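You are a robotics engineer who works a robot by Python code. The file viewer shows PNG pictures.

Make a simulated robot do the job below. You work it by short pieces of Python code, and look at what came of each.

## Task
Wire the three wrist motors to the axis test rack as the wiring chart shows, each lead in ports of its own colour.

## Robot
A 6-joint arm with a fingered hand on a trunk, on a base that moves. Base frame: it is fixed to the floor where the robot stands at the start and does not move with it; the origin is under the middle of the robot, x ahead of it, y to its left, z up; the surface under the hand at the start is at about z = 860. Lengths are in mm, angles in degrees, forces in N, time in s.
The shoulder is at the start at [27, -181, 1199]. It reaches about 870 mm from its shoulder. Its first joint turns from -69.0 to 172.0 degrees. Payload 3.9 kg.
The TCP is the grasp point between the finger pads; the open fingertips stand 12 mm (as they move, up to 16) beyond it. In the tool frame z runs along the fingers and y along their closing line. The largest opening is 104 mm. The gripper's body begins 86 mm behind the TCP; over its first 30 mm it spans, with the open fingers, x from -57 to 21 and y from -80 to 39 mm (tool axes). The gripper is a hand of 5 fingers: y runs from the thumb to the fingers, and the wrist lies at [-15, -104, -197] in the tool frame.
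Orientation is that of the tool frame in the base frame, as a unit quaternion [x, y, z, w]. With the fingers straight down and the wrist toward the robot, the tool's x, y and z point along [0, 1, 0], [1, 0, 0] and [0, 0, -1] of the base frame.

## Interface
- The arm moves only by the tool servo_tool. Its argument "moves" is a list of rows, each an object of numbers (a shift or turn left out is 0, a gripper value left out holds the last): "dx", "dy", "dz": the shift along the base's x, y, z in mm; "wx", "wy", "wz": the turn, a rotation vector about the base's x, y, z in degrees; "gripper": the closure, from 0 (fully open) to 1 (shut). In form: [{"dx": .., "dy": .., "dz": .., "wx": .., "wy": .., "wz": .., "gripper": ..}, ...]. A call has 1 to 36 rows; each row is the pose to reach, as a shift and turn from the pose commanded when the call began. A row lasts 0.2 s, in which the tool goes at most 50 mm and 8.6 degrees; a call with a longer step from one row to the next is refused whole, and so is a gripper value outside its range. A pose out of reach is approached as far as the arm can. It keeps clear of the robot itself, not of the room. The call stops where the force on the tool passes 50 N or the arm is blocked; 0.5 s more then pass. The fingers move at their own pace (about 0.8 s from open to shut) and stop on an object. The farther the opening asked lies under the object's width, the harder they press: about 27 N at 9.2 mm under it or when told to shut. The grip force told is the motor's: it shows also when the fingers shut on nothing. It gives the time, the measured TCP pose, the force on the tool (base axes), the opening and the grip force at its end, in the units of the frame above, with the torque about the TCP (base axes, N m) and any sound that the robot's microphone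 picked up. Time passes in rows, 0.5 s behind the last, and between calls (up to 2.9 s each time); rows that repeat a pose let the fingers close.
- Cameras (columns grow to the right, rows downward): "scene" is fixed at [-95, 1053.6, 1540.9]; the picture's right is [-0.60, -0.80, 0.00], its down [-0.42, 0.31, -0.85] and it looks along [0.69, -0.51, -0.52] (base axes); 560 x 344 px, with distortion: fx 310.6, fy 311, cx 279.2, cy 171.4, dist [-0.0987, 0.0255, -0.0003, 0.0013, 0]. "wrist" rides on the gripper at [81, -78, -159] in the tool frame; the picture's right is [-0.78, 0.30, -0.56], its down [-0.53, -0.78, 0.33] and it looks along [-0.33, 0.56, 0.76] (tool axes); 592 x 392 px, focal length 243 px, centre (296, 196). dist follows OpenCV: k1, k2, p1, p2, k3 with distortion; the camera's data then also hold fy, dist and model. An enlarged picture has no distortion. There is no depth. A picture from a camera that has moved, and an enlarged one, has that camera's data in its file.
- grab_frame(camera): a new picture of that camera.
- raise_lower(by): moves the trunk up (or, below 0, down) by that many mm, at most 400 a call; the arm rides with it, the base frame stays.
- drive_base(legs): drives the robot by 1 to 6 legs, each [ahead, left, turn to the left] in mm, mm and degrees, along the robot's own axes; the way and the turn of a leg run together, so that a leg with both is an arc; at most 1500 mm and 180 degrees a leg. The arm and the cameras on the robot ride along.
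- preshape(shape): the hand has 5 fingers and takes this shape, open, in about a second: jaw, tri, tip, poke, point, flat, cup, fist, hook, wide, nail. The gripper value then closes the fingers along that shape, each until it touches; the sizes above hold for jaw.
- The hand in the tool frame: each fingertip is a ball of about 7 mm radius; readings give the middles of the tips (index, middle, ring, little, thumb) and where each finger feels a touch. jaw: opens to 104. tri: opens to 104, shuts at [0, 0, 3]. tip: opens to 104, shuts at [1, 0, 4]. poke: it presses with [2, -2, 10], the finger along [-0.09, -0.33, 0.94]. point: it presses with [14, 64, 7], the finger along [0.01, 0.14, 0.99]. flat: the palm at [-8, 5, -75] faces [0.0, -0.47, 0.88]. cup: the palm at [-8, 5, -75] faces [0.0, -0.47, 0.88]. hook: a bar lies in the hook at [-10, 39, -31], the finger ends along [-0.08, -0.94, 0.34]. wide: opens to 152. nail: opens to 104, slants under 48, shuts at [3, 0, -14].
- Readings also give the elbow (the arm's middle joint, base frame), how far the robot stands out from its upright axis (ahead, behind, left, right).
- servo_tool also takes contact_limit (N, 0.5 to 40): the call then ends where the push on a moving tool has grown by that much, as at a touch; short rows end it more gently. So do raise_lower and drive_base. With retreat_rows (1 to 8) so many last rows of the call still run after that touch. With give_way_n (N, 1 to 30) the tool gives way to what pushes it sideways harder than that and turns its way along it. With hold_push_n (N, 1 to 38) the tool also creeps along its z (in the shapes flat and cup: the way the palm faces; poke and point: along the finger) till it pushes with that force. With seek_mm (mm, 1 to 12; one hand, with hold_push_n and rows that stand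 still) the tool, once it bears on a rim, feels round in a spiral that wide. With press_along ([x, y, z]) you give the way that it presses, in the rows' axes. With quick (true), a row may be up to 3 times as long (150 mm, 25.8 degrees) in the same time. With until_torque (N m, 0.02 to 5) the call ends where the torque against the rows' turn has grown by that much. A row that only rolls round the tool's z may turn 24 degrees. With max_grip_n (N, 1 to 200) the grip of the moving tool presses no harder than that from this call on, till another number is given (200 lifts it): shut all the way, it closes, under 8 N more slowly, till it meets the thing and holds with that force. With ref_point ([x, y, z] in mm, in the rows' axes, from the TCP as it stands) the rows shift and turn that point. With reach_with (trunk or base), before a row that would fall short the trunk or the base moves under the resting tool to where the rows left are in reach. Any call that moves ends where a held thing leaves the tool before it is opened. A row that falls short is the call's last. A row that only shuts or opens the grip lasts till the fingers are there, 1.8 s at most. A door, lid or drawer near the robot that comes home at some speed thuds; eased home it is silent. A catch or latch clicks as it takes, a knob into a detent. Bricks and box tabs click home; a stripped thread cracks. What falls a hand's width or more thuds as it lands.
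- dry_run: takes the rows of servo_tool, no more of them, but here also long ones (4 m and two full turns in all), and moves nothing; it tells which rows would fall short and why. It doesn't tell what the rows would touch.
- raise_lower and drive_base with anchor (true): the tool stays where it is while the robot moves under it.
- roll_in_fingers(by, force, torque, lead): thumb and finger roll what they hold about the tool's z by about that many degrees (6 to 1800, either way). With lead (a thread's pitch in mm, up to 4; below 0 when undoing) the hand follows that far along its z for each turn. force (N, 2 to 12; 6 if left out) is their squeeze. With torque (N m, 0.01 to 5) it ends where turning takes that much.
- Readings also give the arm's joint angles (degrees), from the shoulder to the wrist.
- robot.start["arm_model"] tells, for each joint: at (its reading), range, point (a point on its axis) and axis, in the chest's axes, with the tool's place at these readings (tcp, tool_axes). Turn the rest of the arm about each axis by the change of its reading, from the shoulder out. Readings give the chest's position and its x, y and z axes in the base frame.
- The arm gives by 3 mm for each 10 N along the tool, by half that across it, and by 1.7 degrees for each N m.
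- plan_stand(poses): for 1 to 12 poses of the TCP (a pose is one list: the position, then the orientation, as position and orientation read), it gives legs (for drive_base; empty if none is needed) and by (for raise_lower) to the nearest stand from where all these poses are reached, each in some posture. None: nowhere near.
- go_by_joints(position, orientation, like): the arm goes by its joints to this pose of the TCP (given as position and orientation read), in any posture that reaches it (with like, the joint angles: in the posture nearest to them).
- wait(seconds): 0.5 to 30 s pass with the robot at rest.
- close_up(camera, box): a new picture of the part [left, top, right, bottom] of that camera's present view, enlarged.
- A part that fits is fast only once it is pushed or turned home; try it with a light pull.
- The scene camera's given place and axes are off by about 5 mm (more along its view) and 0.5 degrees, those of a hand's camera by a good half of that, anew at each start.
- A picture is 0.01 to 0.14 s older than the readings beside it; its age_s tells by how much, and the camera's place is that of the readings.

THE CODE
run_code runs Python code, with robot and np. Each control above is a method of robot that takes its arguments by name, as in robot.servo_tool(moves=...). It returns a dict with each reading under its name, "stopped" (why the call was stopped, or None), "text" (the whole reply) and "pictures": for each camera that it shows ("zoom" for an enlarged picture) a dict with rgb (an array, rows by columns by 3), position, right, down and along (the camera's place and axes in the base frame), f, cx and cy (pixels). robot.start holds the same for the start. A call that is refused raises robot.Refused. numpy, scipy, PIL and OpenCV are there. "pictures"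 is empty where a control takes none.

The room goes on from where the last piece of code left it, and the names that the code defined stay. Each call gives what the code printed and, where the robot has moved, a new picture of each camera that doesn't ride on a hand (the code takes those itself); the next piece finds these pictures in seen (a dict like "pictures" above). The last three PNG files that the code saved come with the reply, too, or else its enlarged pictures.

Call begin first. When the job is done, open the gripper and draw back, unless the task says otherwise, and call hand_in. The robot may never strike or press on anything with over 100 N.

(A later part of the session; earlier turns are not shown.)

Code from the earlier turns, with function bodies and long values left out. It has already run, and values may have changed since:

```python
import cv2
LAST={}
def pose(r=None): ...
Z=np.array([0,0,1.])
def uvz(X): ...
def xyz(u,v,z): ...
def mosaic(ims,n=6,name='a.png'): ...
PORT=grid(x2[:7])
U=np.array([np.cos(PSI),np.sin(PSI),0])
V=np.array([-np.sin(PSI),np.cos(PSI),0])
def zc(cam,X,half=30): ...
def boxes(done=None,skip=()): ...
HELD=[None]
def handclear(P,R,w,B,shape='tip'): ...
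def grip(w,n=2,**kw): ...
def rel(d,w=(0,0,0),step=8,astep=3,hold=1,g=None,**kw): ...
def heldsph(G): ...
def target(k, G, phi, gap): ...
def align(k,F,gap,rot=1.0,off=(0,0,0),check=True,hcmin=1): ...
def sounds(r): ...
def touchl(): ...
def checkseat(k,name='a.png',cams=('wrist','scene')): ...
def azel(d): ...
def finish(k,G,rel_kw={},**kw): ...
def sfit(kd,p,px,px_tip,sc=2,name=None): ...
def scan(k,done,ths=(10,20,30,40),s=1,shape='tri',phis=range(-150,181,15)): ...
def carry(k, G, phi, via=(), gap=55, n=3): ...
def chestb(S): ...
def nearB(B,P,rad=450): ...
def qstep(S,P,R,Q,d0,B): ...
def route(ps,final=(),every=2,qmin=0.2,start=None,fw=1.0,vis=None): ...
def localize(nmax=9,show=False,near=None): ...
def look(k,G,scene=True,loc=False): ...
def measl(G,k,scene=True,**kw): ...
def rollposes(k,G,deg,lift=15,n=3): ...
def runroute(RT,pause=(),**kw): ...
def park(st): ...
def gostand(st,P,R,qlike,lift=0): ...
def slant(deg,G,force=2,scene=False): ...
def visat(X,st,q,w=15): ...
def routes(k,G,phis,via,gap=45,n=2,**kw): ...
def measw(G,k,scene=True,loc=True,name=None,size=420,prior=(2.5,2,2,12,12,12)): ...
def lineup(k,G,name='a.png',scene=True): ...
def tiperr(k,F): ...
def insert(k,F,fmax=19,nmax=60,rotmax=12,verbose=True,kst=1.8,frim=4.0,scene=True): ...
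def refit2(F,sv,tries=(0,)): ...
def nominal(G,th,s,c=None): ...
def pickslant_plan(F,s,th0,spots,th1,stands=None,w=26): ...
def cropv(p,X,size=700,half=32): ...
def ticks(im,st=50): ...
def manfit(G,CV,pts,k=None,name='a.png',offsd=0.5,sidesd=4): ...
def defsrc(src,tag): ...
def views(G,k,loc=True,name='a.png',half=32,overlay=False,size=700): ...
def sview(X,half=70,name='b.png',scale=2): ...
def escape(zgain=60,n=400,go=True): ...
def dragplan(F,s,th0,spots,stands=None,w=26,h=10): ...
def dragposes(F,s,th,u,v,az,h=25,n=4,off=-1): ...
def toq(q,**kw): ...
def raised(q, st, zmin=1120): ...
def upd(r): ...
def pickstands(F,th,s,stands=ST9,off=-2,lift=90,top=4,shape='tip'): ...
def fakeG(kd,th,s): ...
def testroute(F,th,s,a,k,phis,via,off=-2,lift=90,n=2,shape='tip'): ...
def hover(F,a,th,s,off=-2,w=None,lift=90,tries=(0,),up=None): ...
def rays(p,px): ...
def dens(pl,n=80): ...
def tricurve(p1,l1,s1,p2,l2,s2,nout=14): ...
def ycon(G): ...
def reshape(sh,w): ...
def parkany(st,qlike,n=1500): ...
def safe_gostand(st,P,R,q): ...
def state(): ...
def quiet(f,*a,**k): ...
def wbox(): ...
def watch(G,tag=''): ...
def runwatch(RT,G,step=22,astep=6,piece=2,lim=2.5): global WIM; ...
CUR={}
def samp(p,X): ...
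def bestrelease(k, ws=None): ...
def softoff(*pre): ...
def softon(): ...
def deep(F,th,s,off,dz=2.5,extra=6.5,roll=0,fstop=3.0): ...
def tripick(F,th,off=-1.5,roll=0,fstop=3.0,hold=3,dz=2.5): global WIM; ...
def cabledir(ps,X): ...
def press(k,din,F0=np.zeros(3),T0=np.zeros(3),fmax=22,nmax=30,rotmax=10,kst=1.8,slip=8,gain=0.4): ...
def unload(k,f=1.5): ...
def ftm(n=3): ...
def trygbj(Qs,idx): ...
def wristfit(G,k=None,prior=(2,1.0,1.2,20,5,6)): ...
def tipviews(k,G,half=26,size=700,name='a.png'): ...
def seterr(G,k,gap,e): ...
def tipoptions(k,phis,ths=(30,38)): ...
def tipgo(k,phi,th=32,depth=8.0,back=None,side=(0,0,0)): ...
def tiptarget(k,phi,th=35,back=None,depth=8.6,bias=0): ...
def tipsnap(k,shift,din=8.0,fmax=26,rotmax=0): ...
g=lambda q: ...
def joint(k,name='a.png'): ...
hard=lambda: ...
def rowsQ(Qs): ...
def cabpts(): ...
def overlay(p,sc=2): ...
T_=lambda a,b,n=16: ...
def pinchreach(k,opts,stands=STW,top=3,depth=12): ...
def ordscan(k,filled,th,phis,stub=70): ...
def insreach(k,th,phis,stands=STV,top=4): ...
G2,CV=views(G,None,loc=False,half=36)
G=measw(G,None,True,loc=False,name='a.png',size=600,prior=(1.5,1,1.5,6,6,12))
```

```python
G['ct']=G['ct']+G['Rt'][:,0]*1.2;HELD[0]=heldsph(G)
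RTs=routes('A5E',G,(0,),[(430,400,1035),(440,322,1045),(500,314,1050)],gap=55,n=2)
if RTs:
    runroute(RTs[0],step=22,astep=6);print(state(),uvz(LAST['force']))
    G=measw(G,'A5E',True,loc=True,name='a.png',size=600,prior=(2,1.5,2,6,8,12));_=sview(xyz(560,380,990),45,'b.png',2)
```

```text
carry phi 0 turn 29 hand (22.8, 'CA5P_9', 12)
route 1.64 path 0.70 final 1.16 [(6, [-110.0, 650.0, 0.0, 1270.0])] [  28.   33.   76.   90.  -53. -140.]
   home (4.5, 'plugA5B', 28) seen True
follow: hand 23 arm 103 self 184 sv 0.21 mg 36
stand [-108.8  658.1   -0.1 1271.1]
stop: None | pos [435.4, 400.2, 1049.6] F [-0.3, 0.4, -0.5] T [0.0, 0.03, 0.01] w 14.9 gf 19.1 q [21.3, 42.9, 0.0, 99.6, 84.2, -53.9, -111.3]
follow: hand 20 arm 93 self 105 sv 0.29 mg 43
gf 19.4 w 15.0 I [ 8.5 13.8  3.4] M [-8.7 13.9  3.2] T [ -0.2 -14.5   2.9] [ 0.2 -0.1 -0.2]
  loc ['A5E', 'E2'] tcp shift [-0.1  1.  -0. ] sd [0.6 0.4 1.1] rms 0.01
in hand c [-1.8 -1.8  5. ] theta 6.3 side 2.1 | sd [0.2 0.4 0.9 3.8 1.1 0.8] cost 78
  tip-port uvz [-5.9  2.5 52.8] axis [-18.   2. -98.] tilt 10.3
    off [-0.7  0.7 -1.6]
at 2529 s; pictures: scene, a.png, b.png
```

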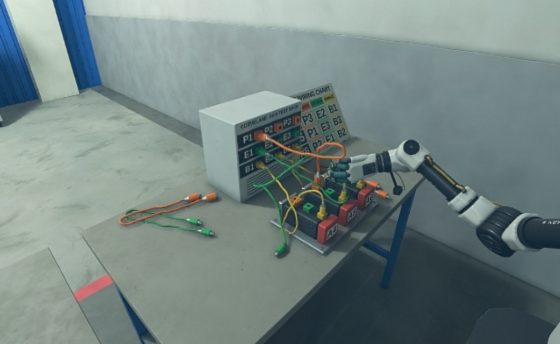

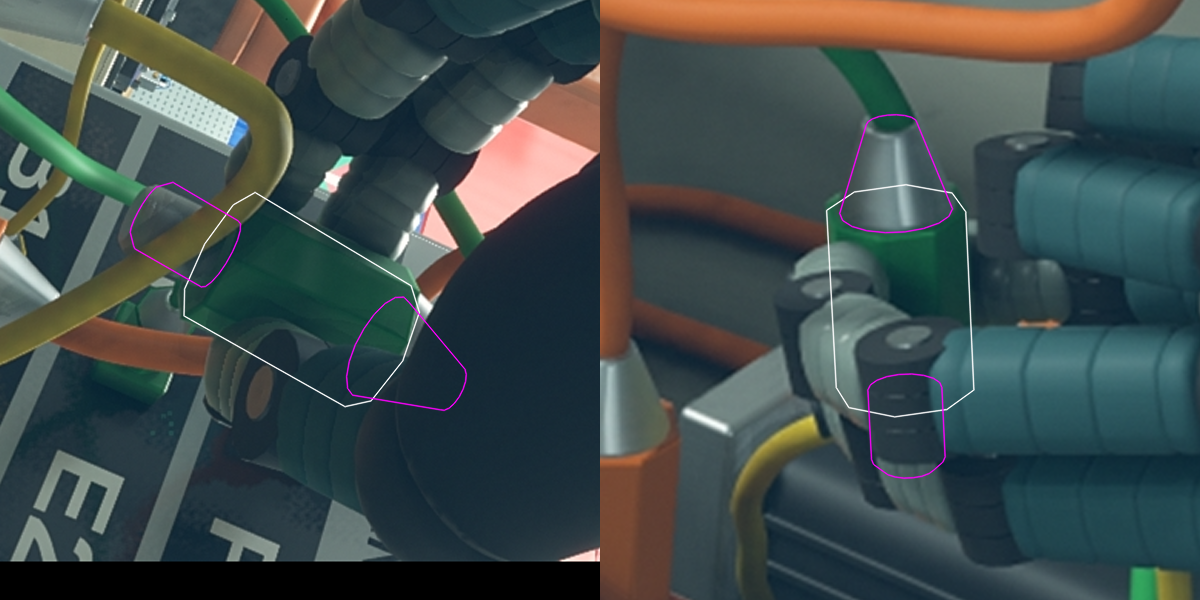

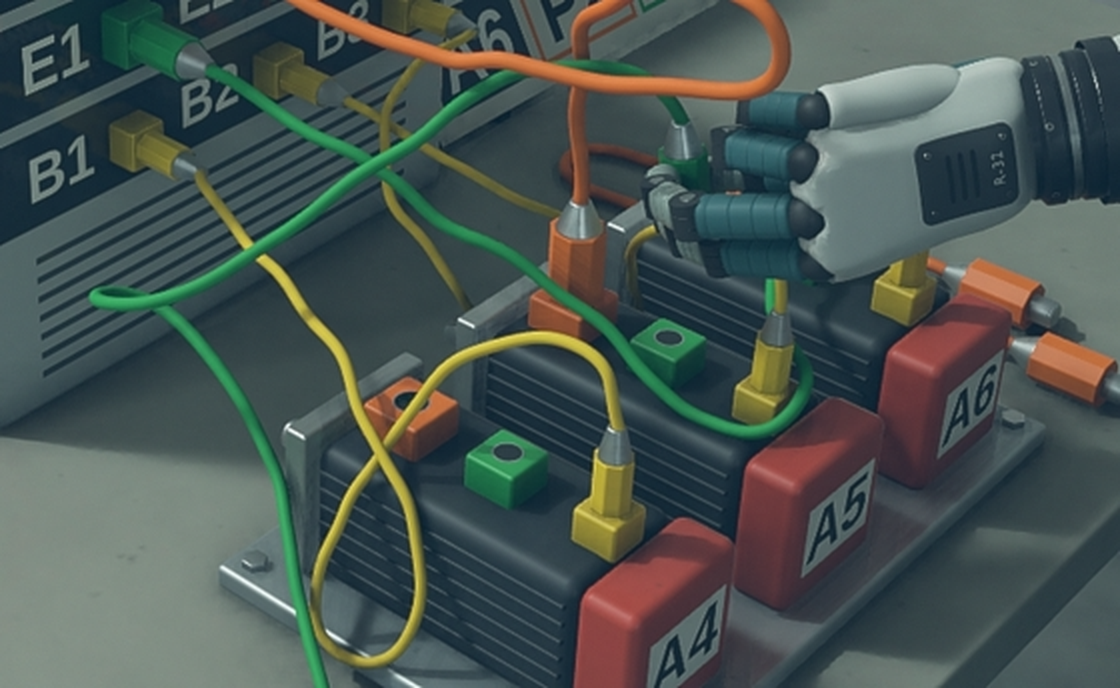

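```python
k='A5E';r=rel(xyz(4,4,-22),step=6,contact_limit=4);upd(robot.wait(seconds=0.5));print(r['stopped'],uvz(LAST['mean force']),touchl(),state())
G2,CV=views(G,k,loc=True,half=40)
```

```text
None [-0.1 -0.4 -0.3] ['touch: [[9.4, 8.0, 4.1], [-9.2, 10.0, 4.2], -, -, [0.1, -11.1, 3.1]]'] gf 18.9 w 10.9 I [ 9.3 12.9  3.6] M [-8.8 13.6  4. ] T [ -0.2 -14.5   2.9]
  loc [] tcp shift [0. 0. 0.] sd [9. 9. 9.] rms 0.00
  view 0 {'top': [569.0, 477.0], 'base': [473.0, 422.0], 'tip': [168.0, 245.0]} port [-120.  163.]
  view 1 {'top': [336.0, 96.0], 'base': [343.0, 210.0], 'tip': [360.0, 543.0]} port [343. 753.]
  predicted gap 32.2 err [-2.2  4.3  0. ]
at 2532 s; pictures: scene, a.png, b.png
```

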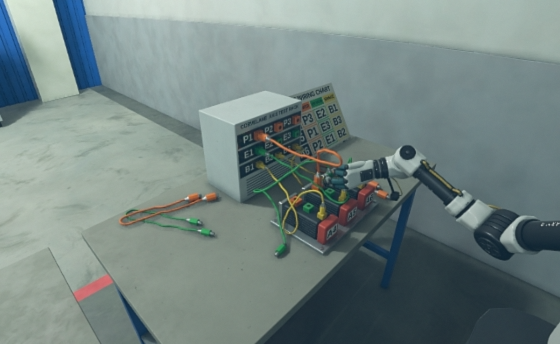

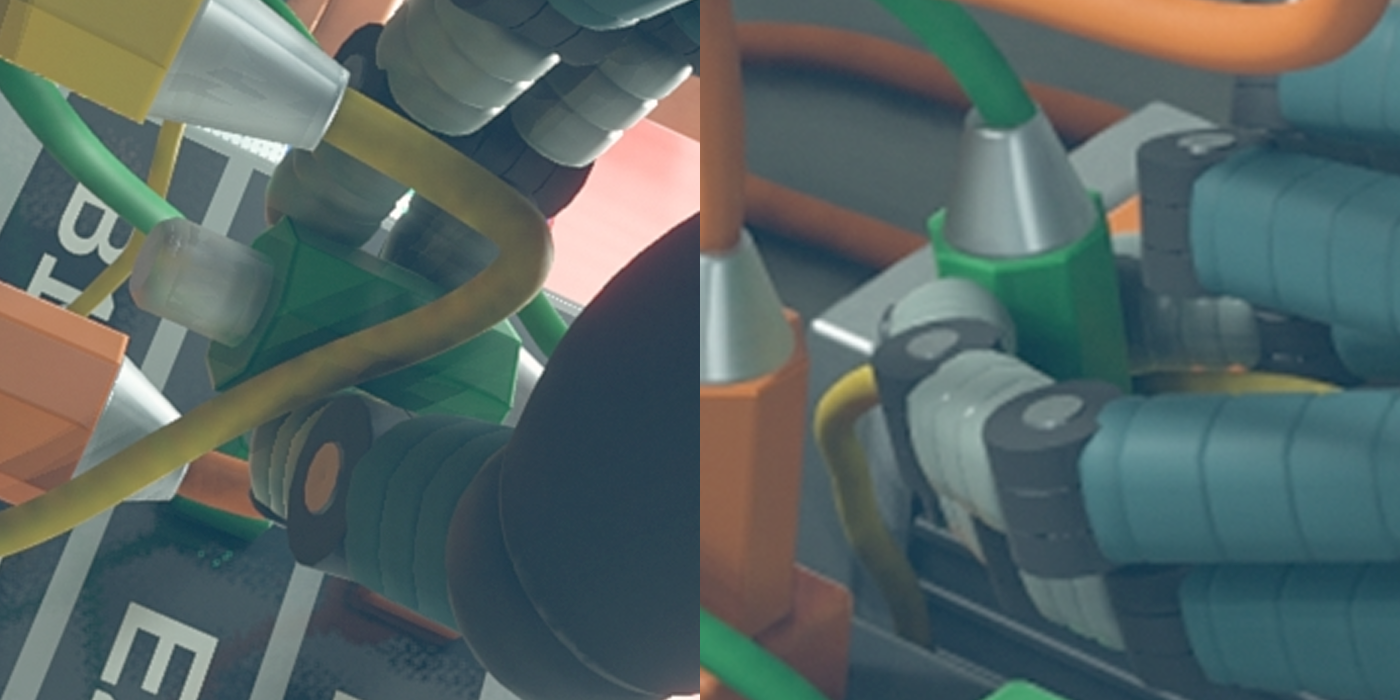

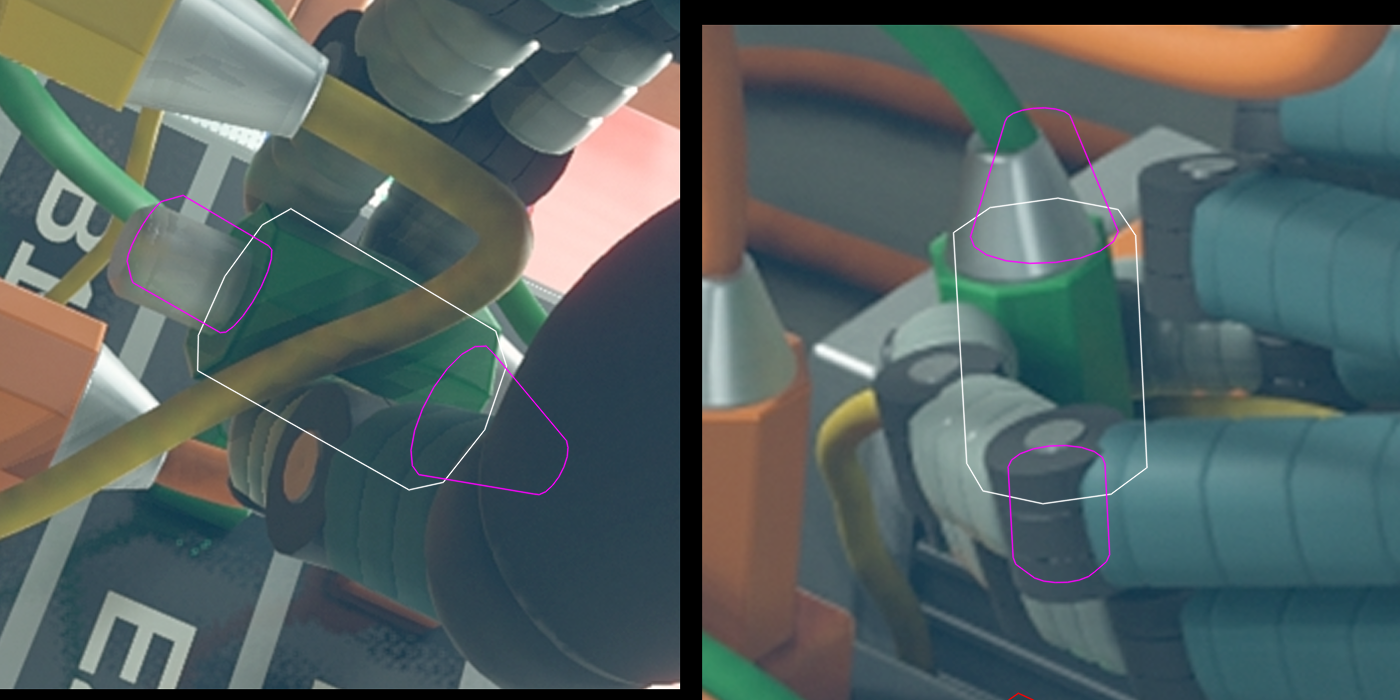

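```python
G3=manfit(G2,CV,[(0,'tip',152,260,0.5),(0,'face',249,306,0.5),(1,'top',302,120,0.4),(1,'base',320,217,0.5)],k,name='a.png')
for th in (2,6,10):
    Gx=nominal(G3,th,1,c=G3['ct']);print(th,[handclear(*target(k,Gx,0,gp),23,boxes(skip=(k,)),'tri') for gp in (0,-6,-9)])
```

```text
in hand c [-0.8 -1.1  6.4] theta 4.8 side -4.3 | sd [0.7 1.  0.6 2.8 1.3] cost 3
  tip-port uvz [-1.7  1.9 31.1] axis [-20.  -9. -98.] tilt 12.7
   res [-0.5  0.   0.5  0.   0.1 -1.3 -0.2  1.6] off [-0. -0.  0.]
2 [(6.8, 'plugA5B', 29), (0.9, 'plugA5B', 29), (-2.0, 'plugA5B', 29)]
6 [(10.4, 'plugA5B', 28), (4.4, 'plugA5B', 28), (1.4, 'plugA5B', 28)]
10 [(13.5, 'plugA5B', 28), (7.5, 'plugA5B', 28), (4.6, 'plugA5B', 28)]
at 2532 s; pictures: a.png
```

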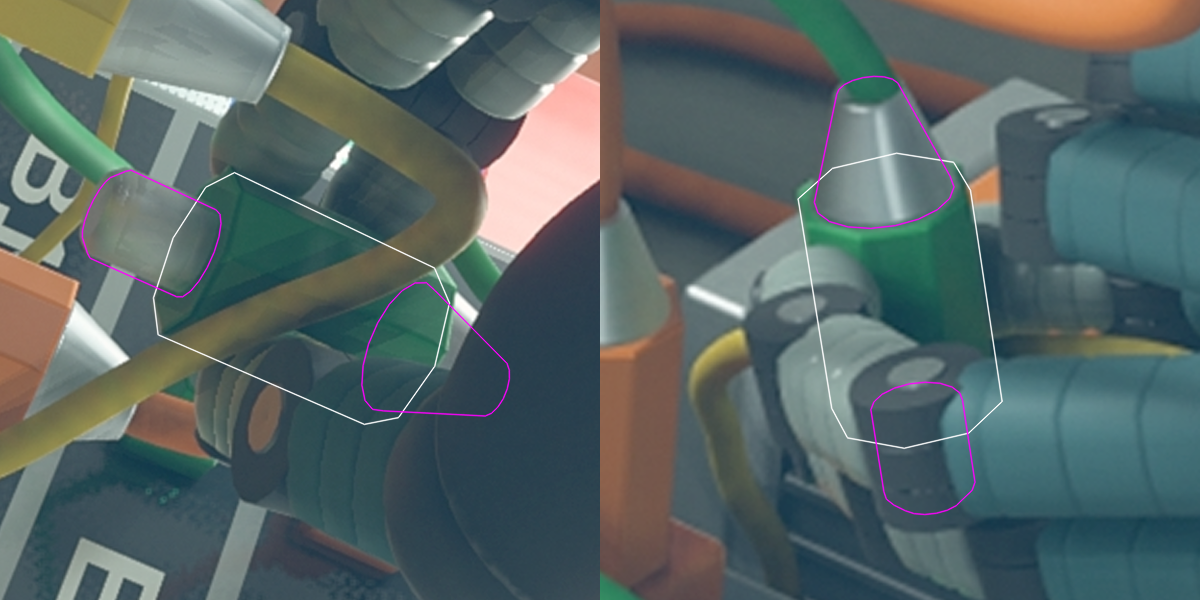

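```python
G=G3;r=align(k,G,14,rot=0.85,check=False);print(r['stopped'],uvz(LAST['mean force']),state())
G2,CV=views(G,k,loc=True,half=40)
```

```text
None [0.2 0.5 0.5] gf 19.1 w 10.7 I [ 9.3 12.9  3.6] M [-8.8 13.6  4. ] T [ -1.6 -15.    3. ]
  loc ['E2'] tcp shift [ 0.3  1.  -1.8] sd [1.2 1.3 1.5] rms 0.01
  view 0 {'top': [572.0, 451.0], 'base': [476.0, 407.0], 'tip': [162.0, 264.0]} port [ 52. 222.]
  view 1 {'top': [367.0, 112.0], 'base': [359.0, 219.0], 'tip': [337.0, 530.0]} port [348. 626.]
  predicted gap 13.4 err [1.8 1.6 0. ]
at 2534 s; pictures: scene, a.png, b.png
```

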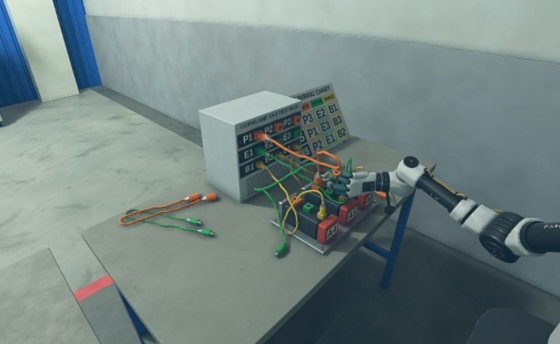

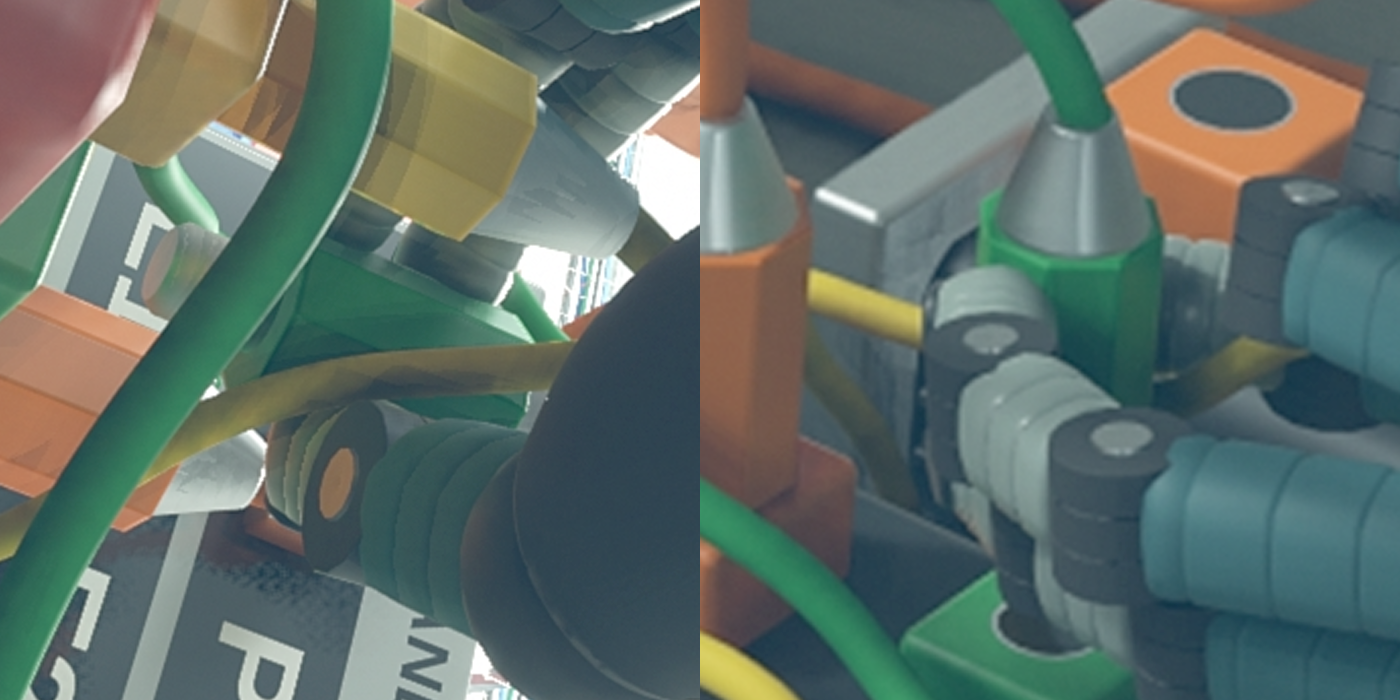

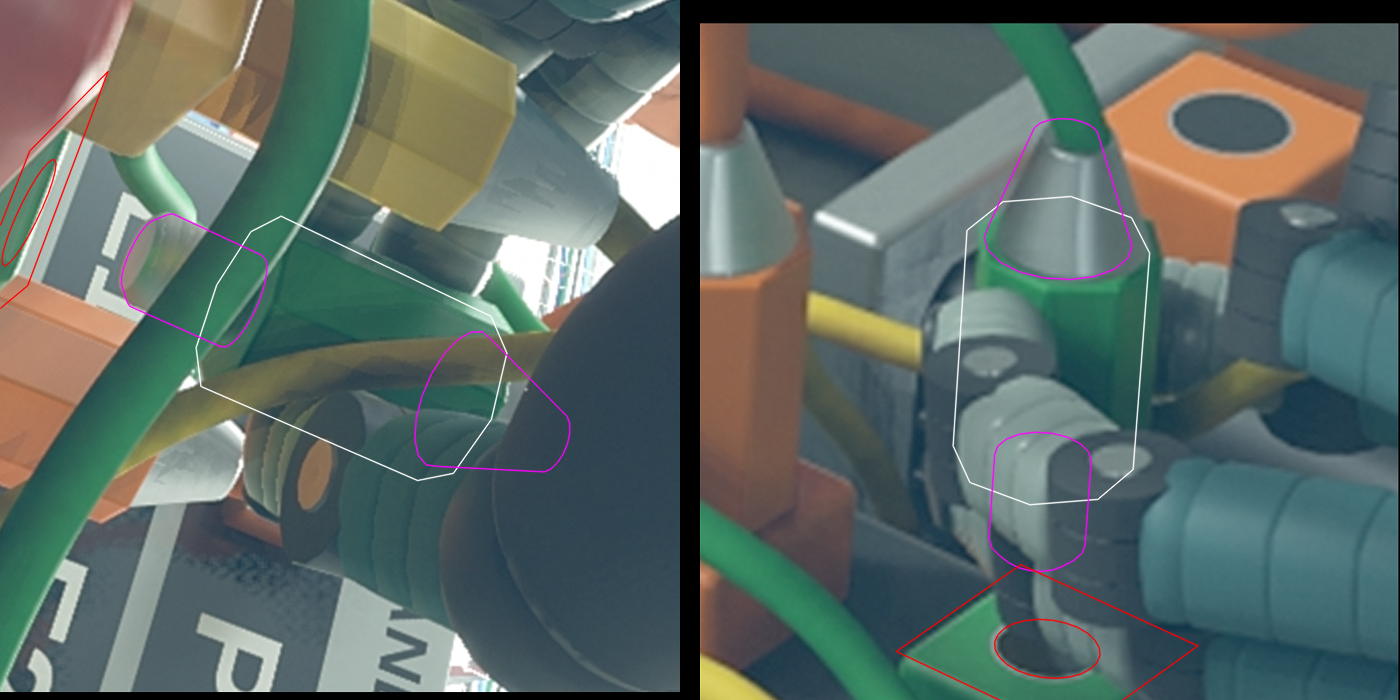

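```python
G=manfit(G2,CV,[(0,'tip',164,265,0.4),(1,'top',380,122,0.4),(1,'base',373,222,0.4)],k,name=None,sidesd=3) if False else G2
G=seterr(G2,k,13.4,(0.7,0.5,0))
defsrc('''
def enter(k,G,fmax=7,dmax=9.5,alim=1.0,ylim=3.0,gain=0.3,frim=3.5,kst=1.6,spots=None):
    d=pdir(k);gap,e=tiperr(k,G);rel(-e+d*(gap-2.5),step=4,hold=2);F0,T0=ft(3);depth=-2.5;R=pose()[1];y=nrm(R[:,1]-d*(R[:,1]@d));a=np.cross(d,y);a*=np.sign(a@R[:,2])
    Fm=np.zeros(3);ys=as_=0;inh=False;print('  base',uvz(F0))
    for i in range(30):
        fa=-Fm@d;de=depth-max(fa,0)/kst;inh=inh or de>3.3
        if (fa>fmax) or (not inh and fa>frim) or de>dmax: break
        s=1.5 if fa<1.2 else 0.9
        my=np.clip(ys+Fm@y*gain*(abs(Fm@y)>0.5),-ylim,ylim)-ys;ma=np.clip(as_+Fm@a*gain*(abs(Fm@a)>0.5),-alim,alim)-as_;ys+=my;as_+=ma
        r=rel(d*s+y*my+a*ma,step=3,hold=2);depth+=s
        if r['stopped']: print('  stopped',r['stopped']);break
        Fm=np.array(r['mean force'])-F0;T=np.array(r['fingertips'])
        print('  %4.1f in %4.1f Fax %4.1f Fy %4.1f Fa %4.1f gf %.0f w %.1f x %s %s'%(depth,depth+Fm@d/kst,-Fm@d,Fm@y,Fm@a,r['grasp_force'],r['grip_width'],T[[0,1,4],0],sounds(r) or ''))
        if sounds(r): break
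    return depth+Fm@d/kst,F0,T0
''','en')
de,F0,T0=enter(k,G);print(state());_=checkseat(k)
```

```text
base [-0.2  0.4  0.7]
  -1.0 in -1.0 Fax -0.0 Fy  0.0 Fa -0.2 gf 19 w 10.7 x [ 9.3 -8.8 -1.6] 
   0.5 in  0.1 Fax  0.7 Fy -0.3 Fa  0.5 gf 19 w 10.7 x [ 9.3 -8.8 -1.6] 
   2.0 in  1.5 Fax  0.8 Fy -0.2 Fa  0.9 gf 19 w 10.7 x [ 9.3 -8.8 -1.6] 
   3.5 in  2.4 Fax  1.7 Fy -0.6 Fa  1.1 gf 27 w 8.9 x [  8.  -12.5  -1.5] 
   4.4 in  2.7 Fax  2.8 Fy -0.0 Fa  0.4 gf 27 w 8.9 x [  8.  -12.5  -1.5] 
   5.3 in  3.2 Fax  3.3 Fy -0.4 Fa  0.7 gf 27 w 8.8 x [  8.  -12.5  -1.5] 
   6.2 in  4.3 Fax  3.1 Fy -0.8 Fa  1.0 gf 27 w 8.8 x [  8.  -12.5  -1.5] 
   7.1 in  4.3 Fax  4.4 Fy -1.5 Fa  0.4 gf 27 w 8.8 x [  8.  -12.5  -1.5] 
   8.0 in  5.2 Fax  4.4 Fy -0.3 Fa -0.2 gf 27 w 8.8 x [  8.  -12.5  -1.5] 
   8.9 in  5.2 Fax  5.9 Fy -0.1 Fa  0.8 gf 27 w 8.8 x [  8.  -12.5  -1.5] 
   9.8 in  5.8 Fax  6.3 Fy  0.3 Fa  0.2 gf 27 w 8.8 x [  8.  -12.5  -1.5] 
  10.7 in  6.4 Fax  6.9 Fy  0.3 Fa -1.3 gf 27 w 8.8 x [  8.  -12.5  -1.5] 
  11.6 in  6.7 Fax  7.9 Fy -0.7 Fa  0.5 gf 27 w 8.8 x [  8.  -12.5  -2.9] 
gf 26.8 w 8.8 I [ 8.  10.9  3.9] M [-12.5  13.6   3.9] T [ -2.9 -15.1   2.7]
at 2546 s; pictures: scene, a.png
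```

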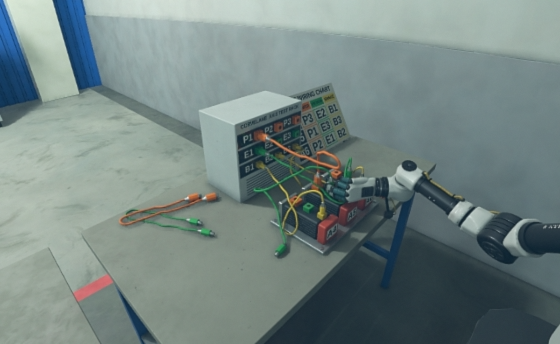

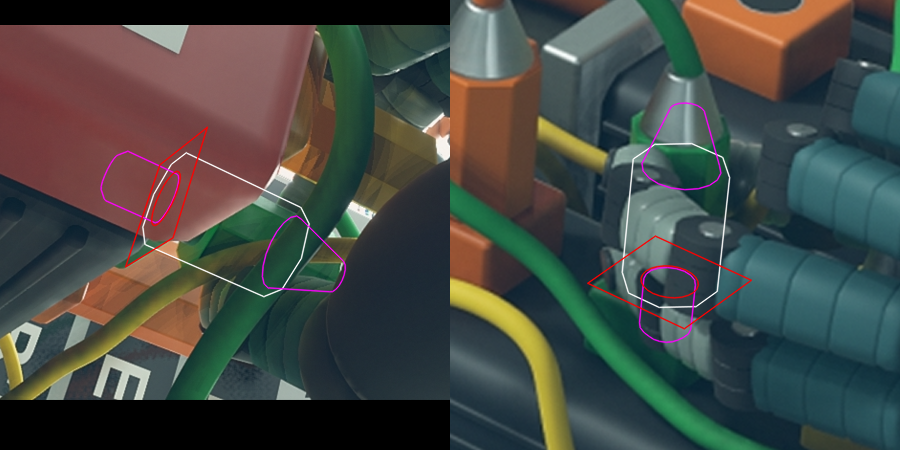

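```python
print(touchl(),ftm(3),uvz(F0),uvz(T0),uvz(pose()[0]))
P,R=pose();print([uvz(R[:,i]).round(2) for i in range(3)],handclear(P,R,23,boxes(skip=(k,)),'tri'))
p1=zc('scene',PORT[k]+Z*20,26);pw=zc('wrist',PORT[k]+Z*20,90)
mosaic([cropv(p1,PORT[k]+Z*20,800,60)['rgb'],cropv(pw,PORT[k]+Z*20,800,70)['rgb']],name='a.png')
```

```text
['touch: [[8.3, 7.7, 3.7], [-12.4, 8.4, 4.7], -, -, [-2.2, -11.6, 3.4]]'] (array([0. , 0. , 8.8]), array([-84., 232.,  20.])) [-0.2  0.4  0.7] [ 1.7 47.1 16.7] [551.6 301.3 977.7]
[array([-0.1,  0.1, -1. ]), array([-0. ,  1. ,  0.1]), array([ 1. ,  0. , -0.1])] (5.3, 'plugA5B', 29)
at 2547 s; pictures: scene, a.png
```

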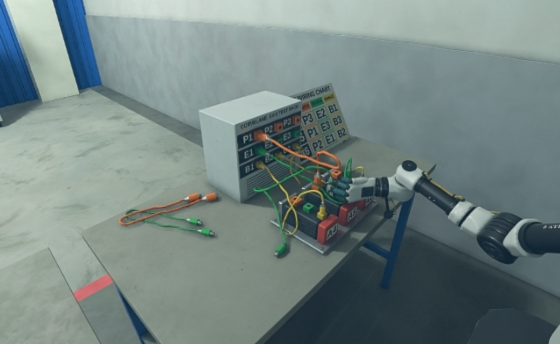

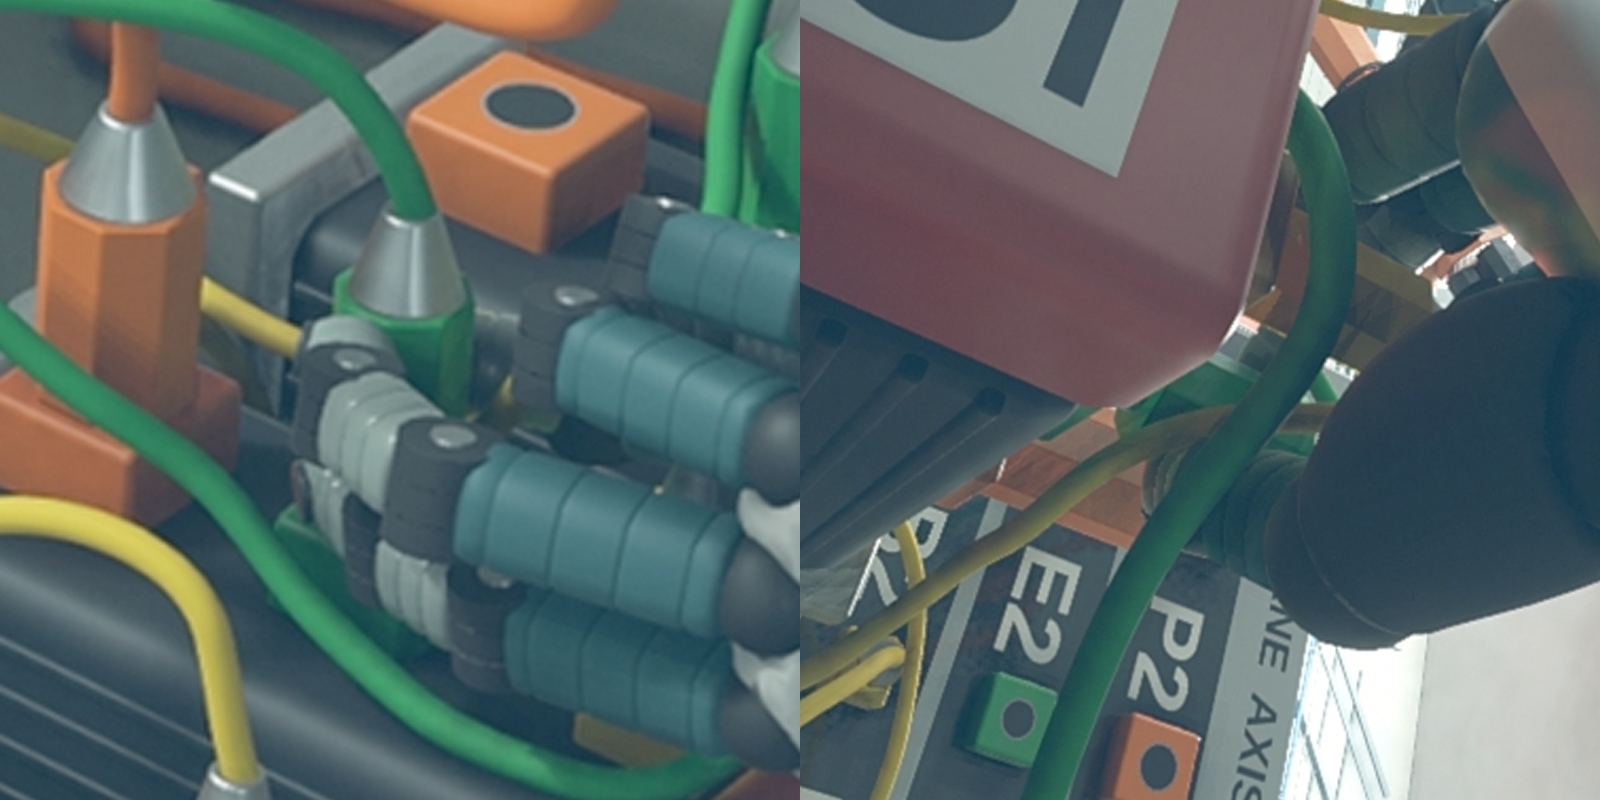

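```python
s0=sref(k)
for i in range(6):
    r=rel(-Z*1.0,hold=2)
    if r['stopped']: print(r['stopped']);break
    f=uvz(r['mean force']-F0);print(f,uvz(np.array(r['wrist_torque'])*1000-T0).round(),state(),sounds(r))
    if f[2]>13 or abs(f[0])>4 or sounds(r): break
s1=sref(k);im=checkseat(k,None);mosaic([s0,s1,cv2.resize(im[1],(600,600))],name='a.png')
```

```text
[ 0.3 -0.5  8.1] [-41. 184. -37.] gf 27.0 w 8.8 I [ 8.  10.9  3.9] M [-12.5  13.6   3.9] T [ -2.9 -15.1   2.7] []
[-0.4  0.1  8.3] [-85. 222. -47.] gf 26.8 w 8.8 I [ 8.  10.9  3.9] M [-12.5  13.6   3.9] T [ -2.9 -15.1   2.7] []
[0.1 0.3 8.1] [-39. 254. -27.] gf 26.7 w 8.8 I [ 8.  10.9  3.9] M [-12.5  13.6   3.9] T [ -2.9 -15.1   2.7] []
[ 0.2 -0.6  9.5] [-119.  319.  -17.] gf 27.3 w 8.8 I [ 8.  10.9  3.9] M [-12.5  13.6   3.9] T [ -2.9 -15.1   2.7] []
[ 0.3 -1.4 10.3] [-63. 289.   3.] gf 26.8 w 8.8 I [ 8.  10.9  3.9] M [-12.5  13.6   3.9] T [ -2.9 -15.1   2.7] []
[ 1.2 -0.4 11.5] [-71. 301. -17.] gf 27.1 w 8.8 I [ 8.  10.9  3.9] M [-12.5  13.6   3.9] T [ -2.9 -15.1   2.7] []
at 2552 s; pictures: scene, a.png
```

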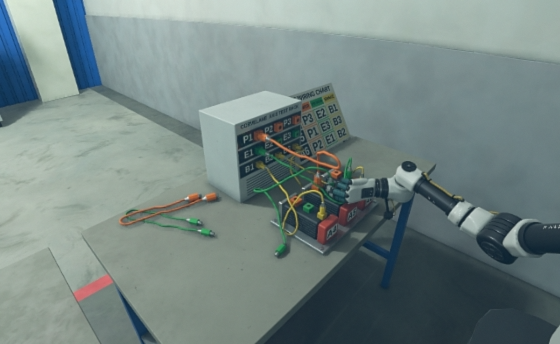

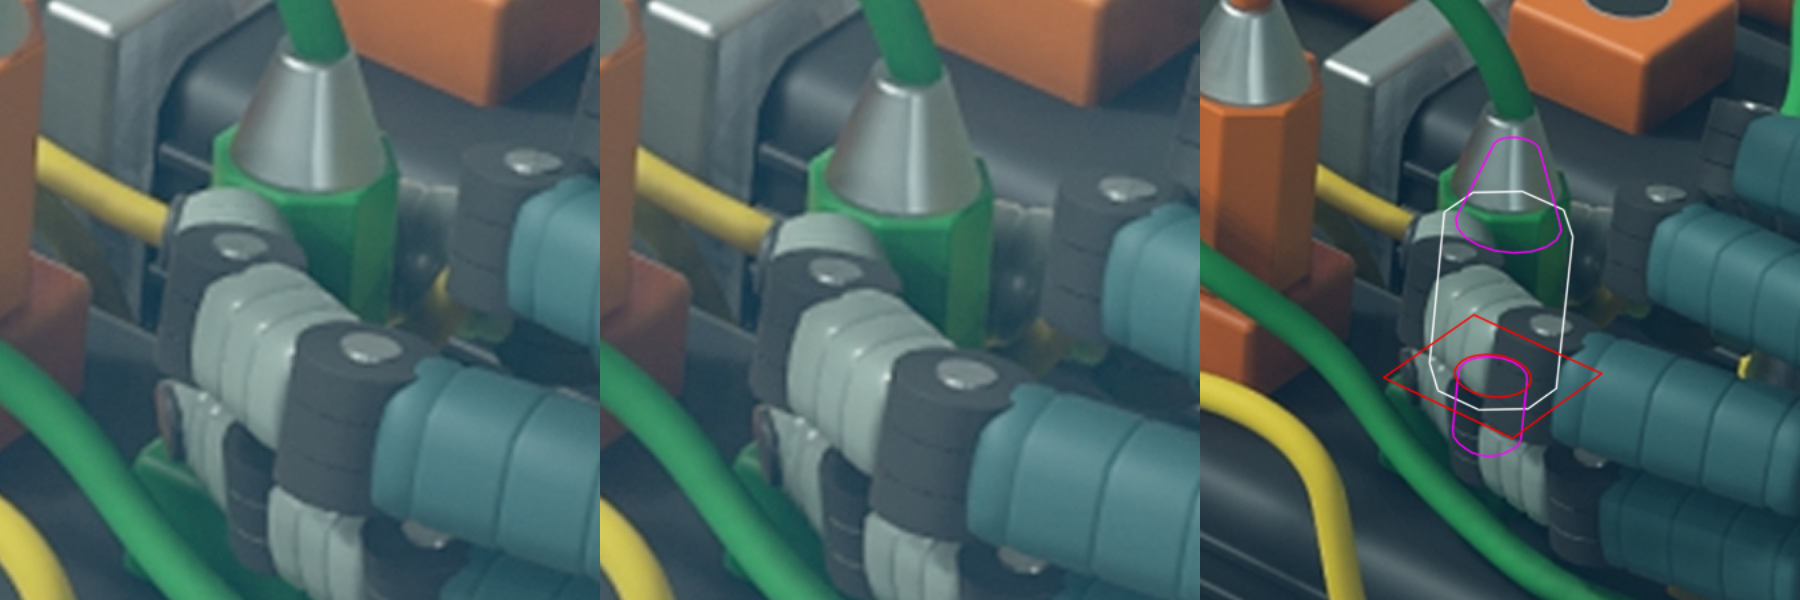

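```python
for i in range(5):
    r=rel(-Z*1.1-U*0.15,V*0.6,hold=2)
    if r['stopped']: print(r['stopped']);break
    f=uvz(r['mean force']-F0);print(f,uvz(np.array(r['wrist_torque'])*1000-T0).round(),state(),sounds(r))
    if f[2]>16 or abs(f[0])>4 or sounds(r): break
P,R=pose();print(uvz(R[:,2]).round(3))
s2=sref(k);im=checkseat(k,None);mosaic([s1,s2,cv2.resize(im[1],(600,600))],name='a.png')
```

```text
[ 0.7 -0.  12.6] [-55. 277. -17.] gf 27.0 w 8.8 I [ 8.  10.9  3.9] M [-12.5  13.6   3.9] T [ -2.9 -15.1   2.7] []
[ 1. -0. 13.] [-83. 293. -47.] gf 26.7 w 8.7 I [ 8.  10.9  3.9] M [-12.5  13.6   3.9] T [ -2.9 -15.1   2.7] []
[ 1.6 -0.5 14.1] [-79. 201. -27.] gf 27.4 w 8.7 I [ 8.  10.9  3.9] M [-12.5  13.6   3.9] T [ -4.3 -14.9   3.3] []
[ 1.4  1.  14.6] [-38. 203. -27.] gf 27.2 w 8.7 I [ 8.  10.9  3.9] M [-12.5  13.6   3.9] T [ -4.3 -14.9   3.3] []
[ 1.3  1.1 16.5] [-15. 159. -47.] gf 26.8 w 8.7 I [ 8.  10.9  3.9] M [-12.5  13.6   3.9] T [ -4.3 -14.9   3.3] []
[ 1.   0.  -0.2]
at 2555 s; pictures: scene, a.png
```

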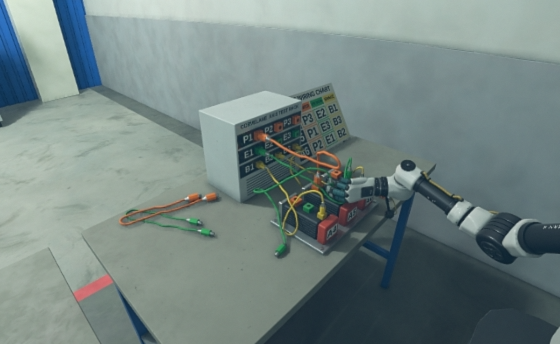

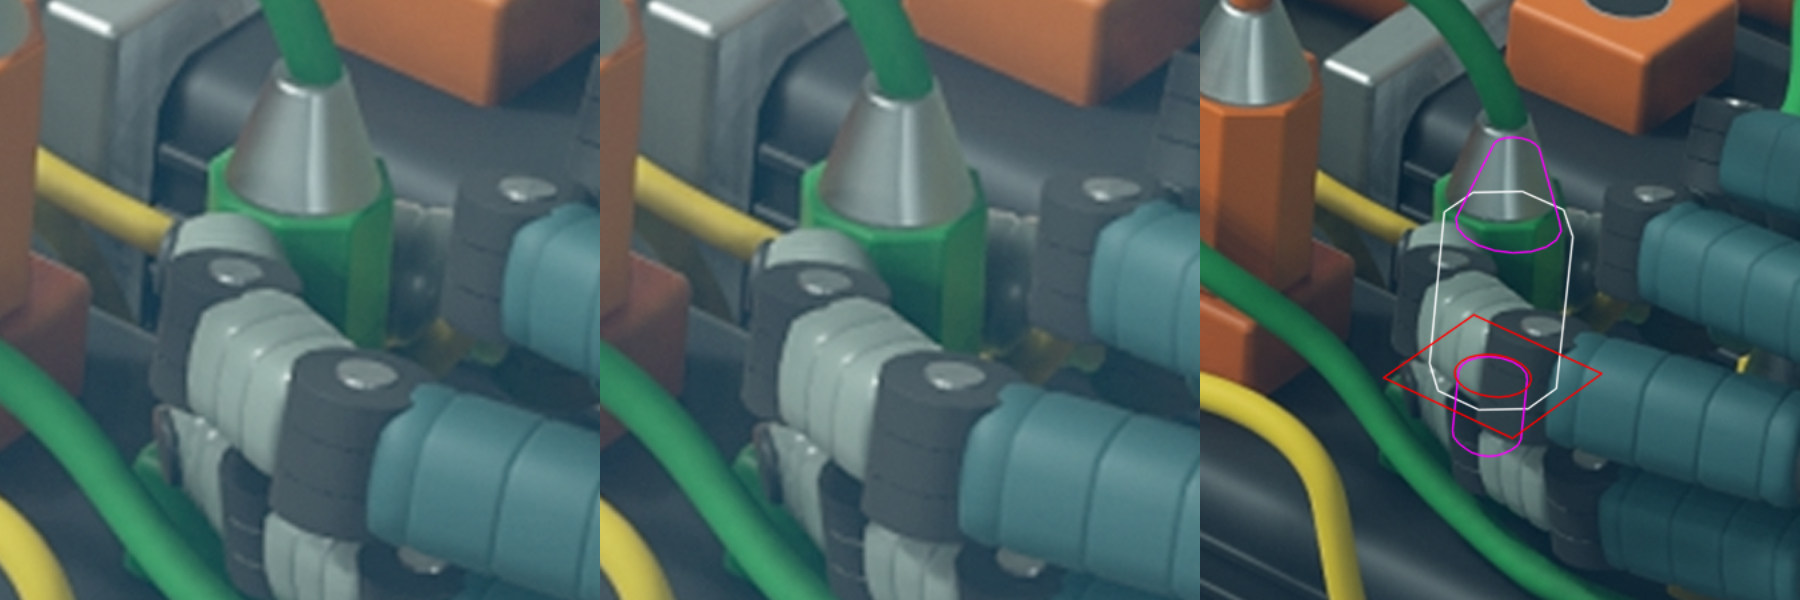

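```python
for i in range(9):
    r=rel(-Z*1.0-U*0.3*(i<4),V*0.3*(i>=3),hold=2)
    if r['stopped']: print(r['stopped']);break
    f=uvz(r['mean force']-F0);print(f,uvz(np.array(r['wrist_torque'])*1000-T0).round(),state(),sounds(r))
    if f[2]>22 or abs(f[0])>5 or sounds(r) or r['fingertips'][4][0]<-9: break
s3=sref(k);im=checkseat(k,None);mosaic([s2,s3,cv2.resize(im[1],(600,600))],name='a.png')
```

```text
[ 0.9  1.2 16.8] [-20. 190. -47.] gf 26.9 w 8.8 I [ 8.  10.9  3.9] M [-12.5  13.6   3.9] T [ -4.3 -14.9   3.3] []
[ 1.7  0.8 18.4] [-38. 203. -17.] gf 26.2 w 8.8 I [ 8.  10.9  3.9] M [-12.5  13.6   3.9] T [ -4.3 -14.9   3.3] []
[ 2.2  1.6 19. ] [-11. 239. -17.] gf 27.3 w 8.8 I [ 8.  10.9  3.9] M [-12.5  13.6   3.9] T [ -4.3 -14.9   3.3] []
[ 2.9  1.6 19.9] [-27. 262.  -7.] gf 27.3 w 8.8 I [ 8.  10.9  3.9] M [-12.5  13.6   3.9] T [ -4.2 -15.2   3.4] []
[ 3.3  1.1 20. ] [-11. 239. -27.] gf 26.6 w 8.8 I [ 8.  10.9  3.9] M [-12.9  13.7   4.1] T [ -4.2 -15.2   3.4] []
[ 3.6  0.6 21.7] [ 10. 185.  -7.] gf 27.1 w 8.8 I [ 8.  10.9  3.9] M [-13.8  14.2   3.9] T [ -4.4 -14.5   2.5] []
[ 3.8  0.6 23.2] [-44. 225. -17.] gf 26.7 w 8.8 I [ 8.  10.9  3.9] M [-13.8  14.2   3.9] T [ -5.9 -14.4   3.3] []
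at 2560 s; pictures: scene, a.png
```

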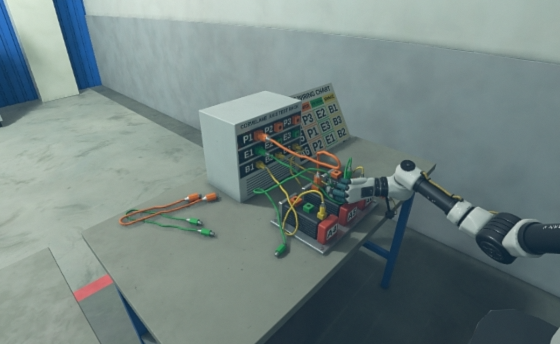

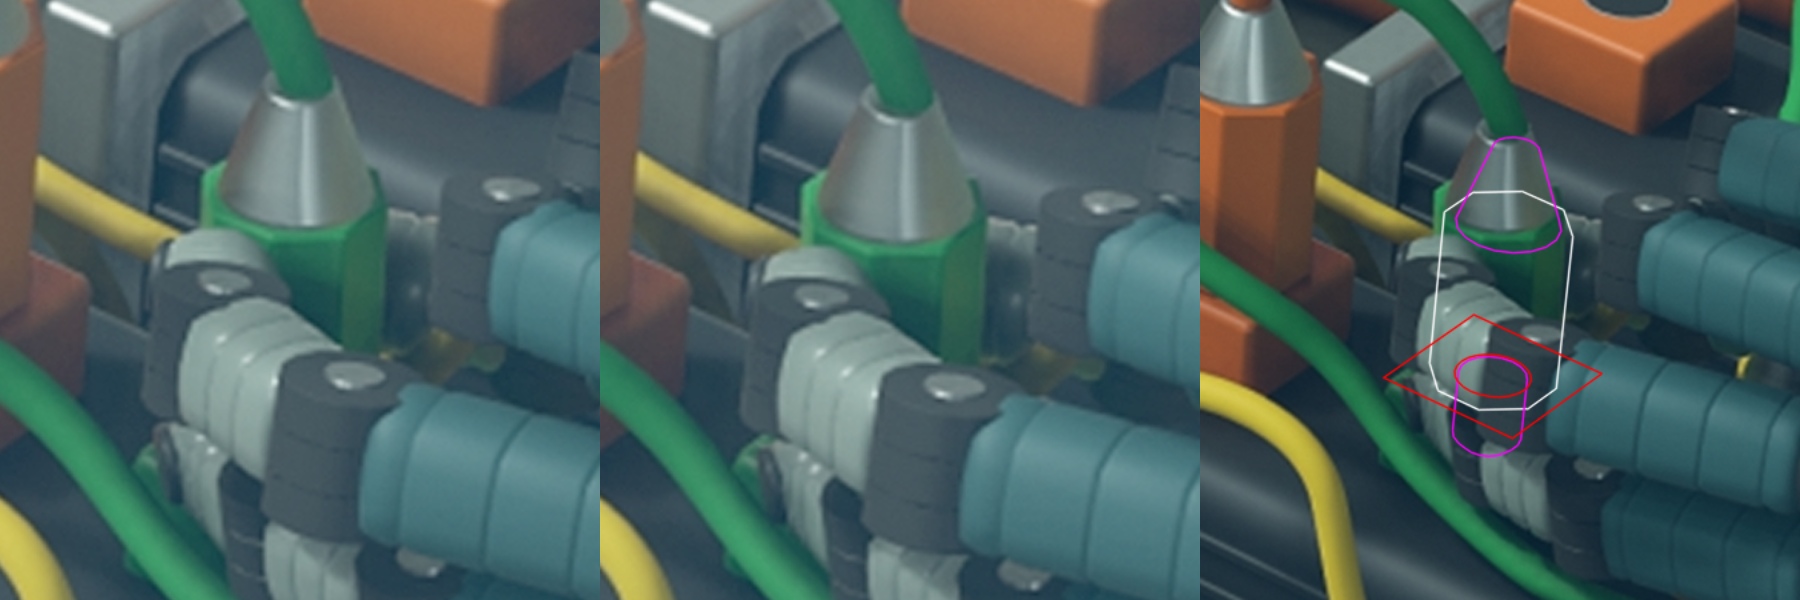

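```python
for i in range(10):
    f=uvz(LAST['mean force']-F0)
    if f[2]<8.5: break
    rel(Z*1.8+U*np.clip(f[0]*0.2,-0.5,0.5),hold=2)
print(f)
grip(22,2,max_grip_n=200);grip(29,2);print(uvz(LAST['mean force']),touchl());HELD[0]=None
for st_ in ((0,0,6),(-6,0,8),(-12,0,10),(-20,0,14)):
    r=rel(xyz(*st_),step=5,hold=2);print(uvz(r['mean force']),touchl())
_=checkseat(k);_=sview(xyz(560,330,990),35,'b.png',2)
```

```text
[0.3 1.7 7.1]
[-3.  -1.5  3.5] []
[-3.6 -1.9  3.4] []
[-2.1 -1.1  0.4] []
[ 0.2  0.1 -0.6] []
[-0.1 -0.  -0.2] []
at 2574 s; pictures: scene, a.png, b.png
```

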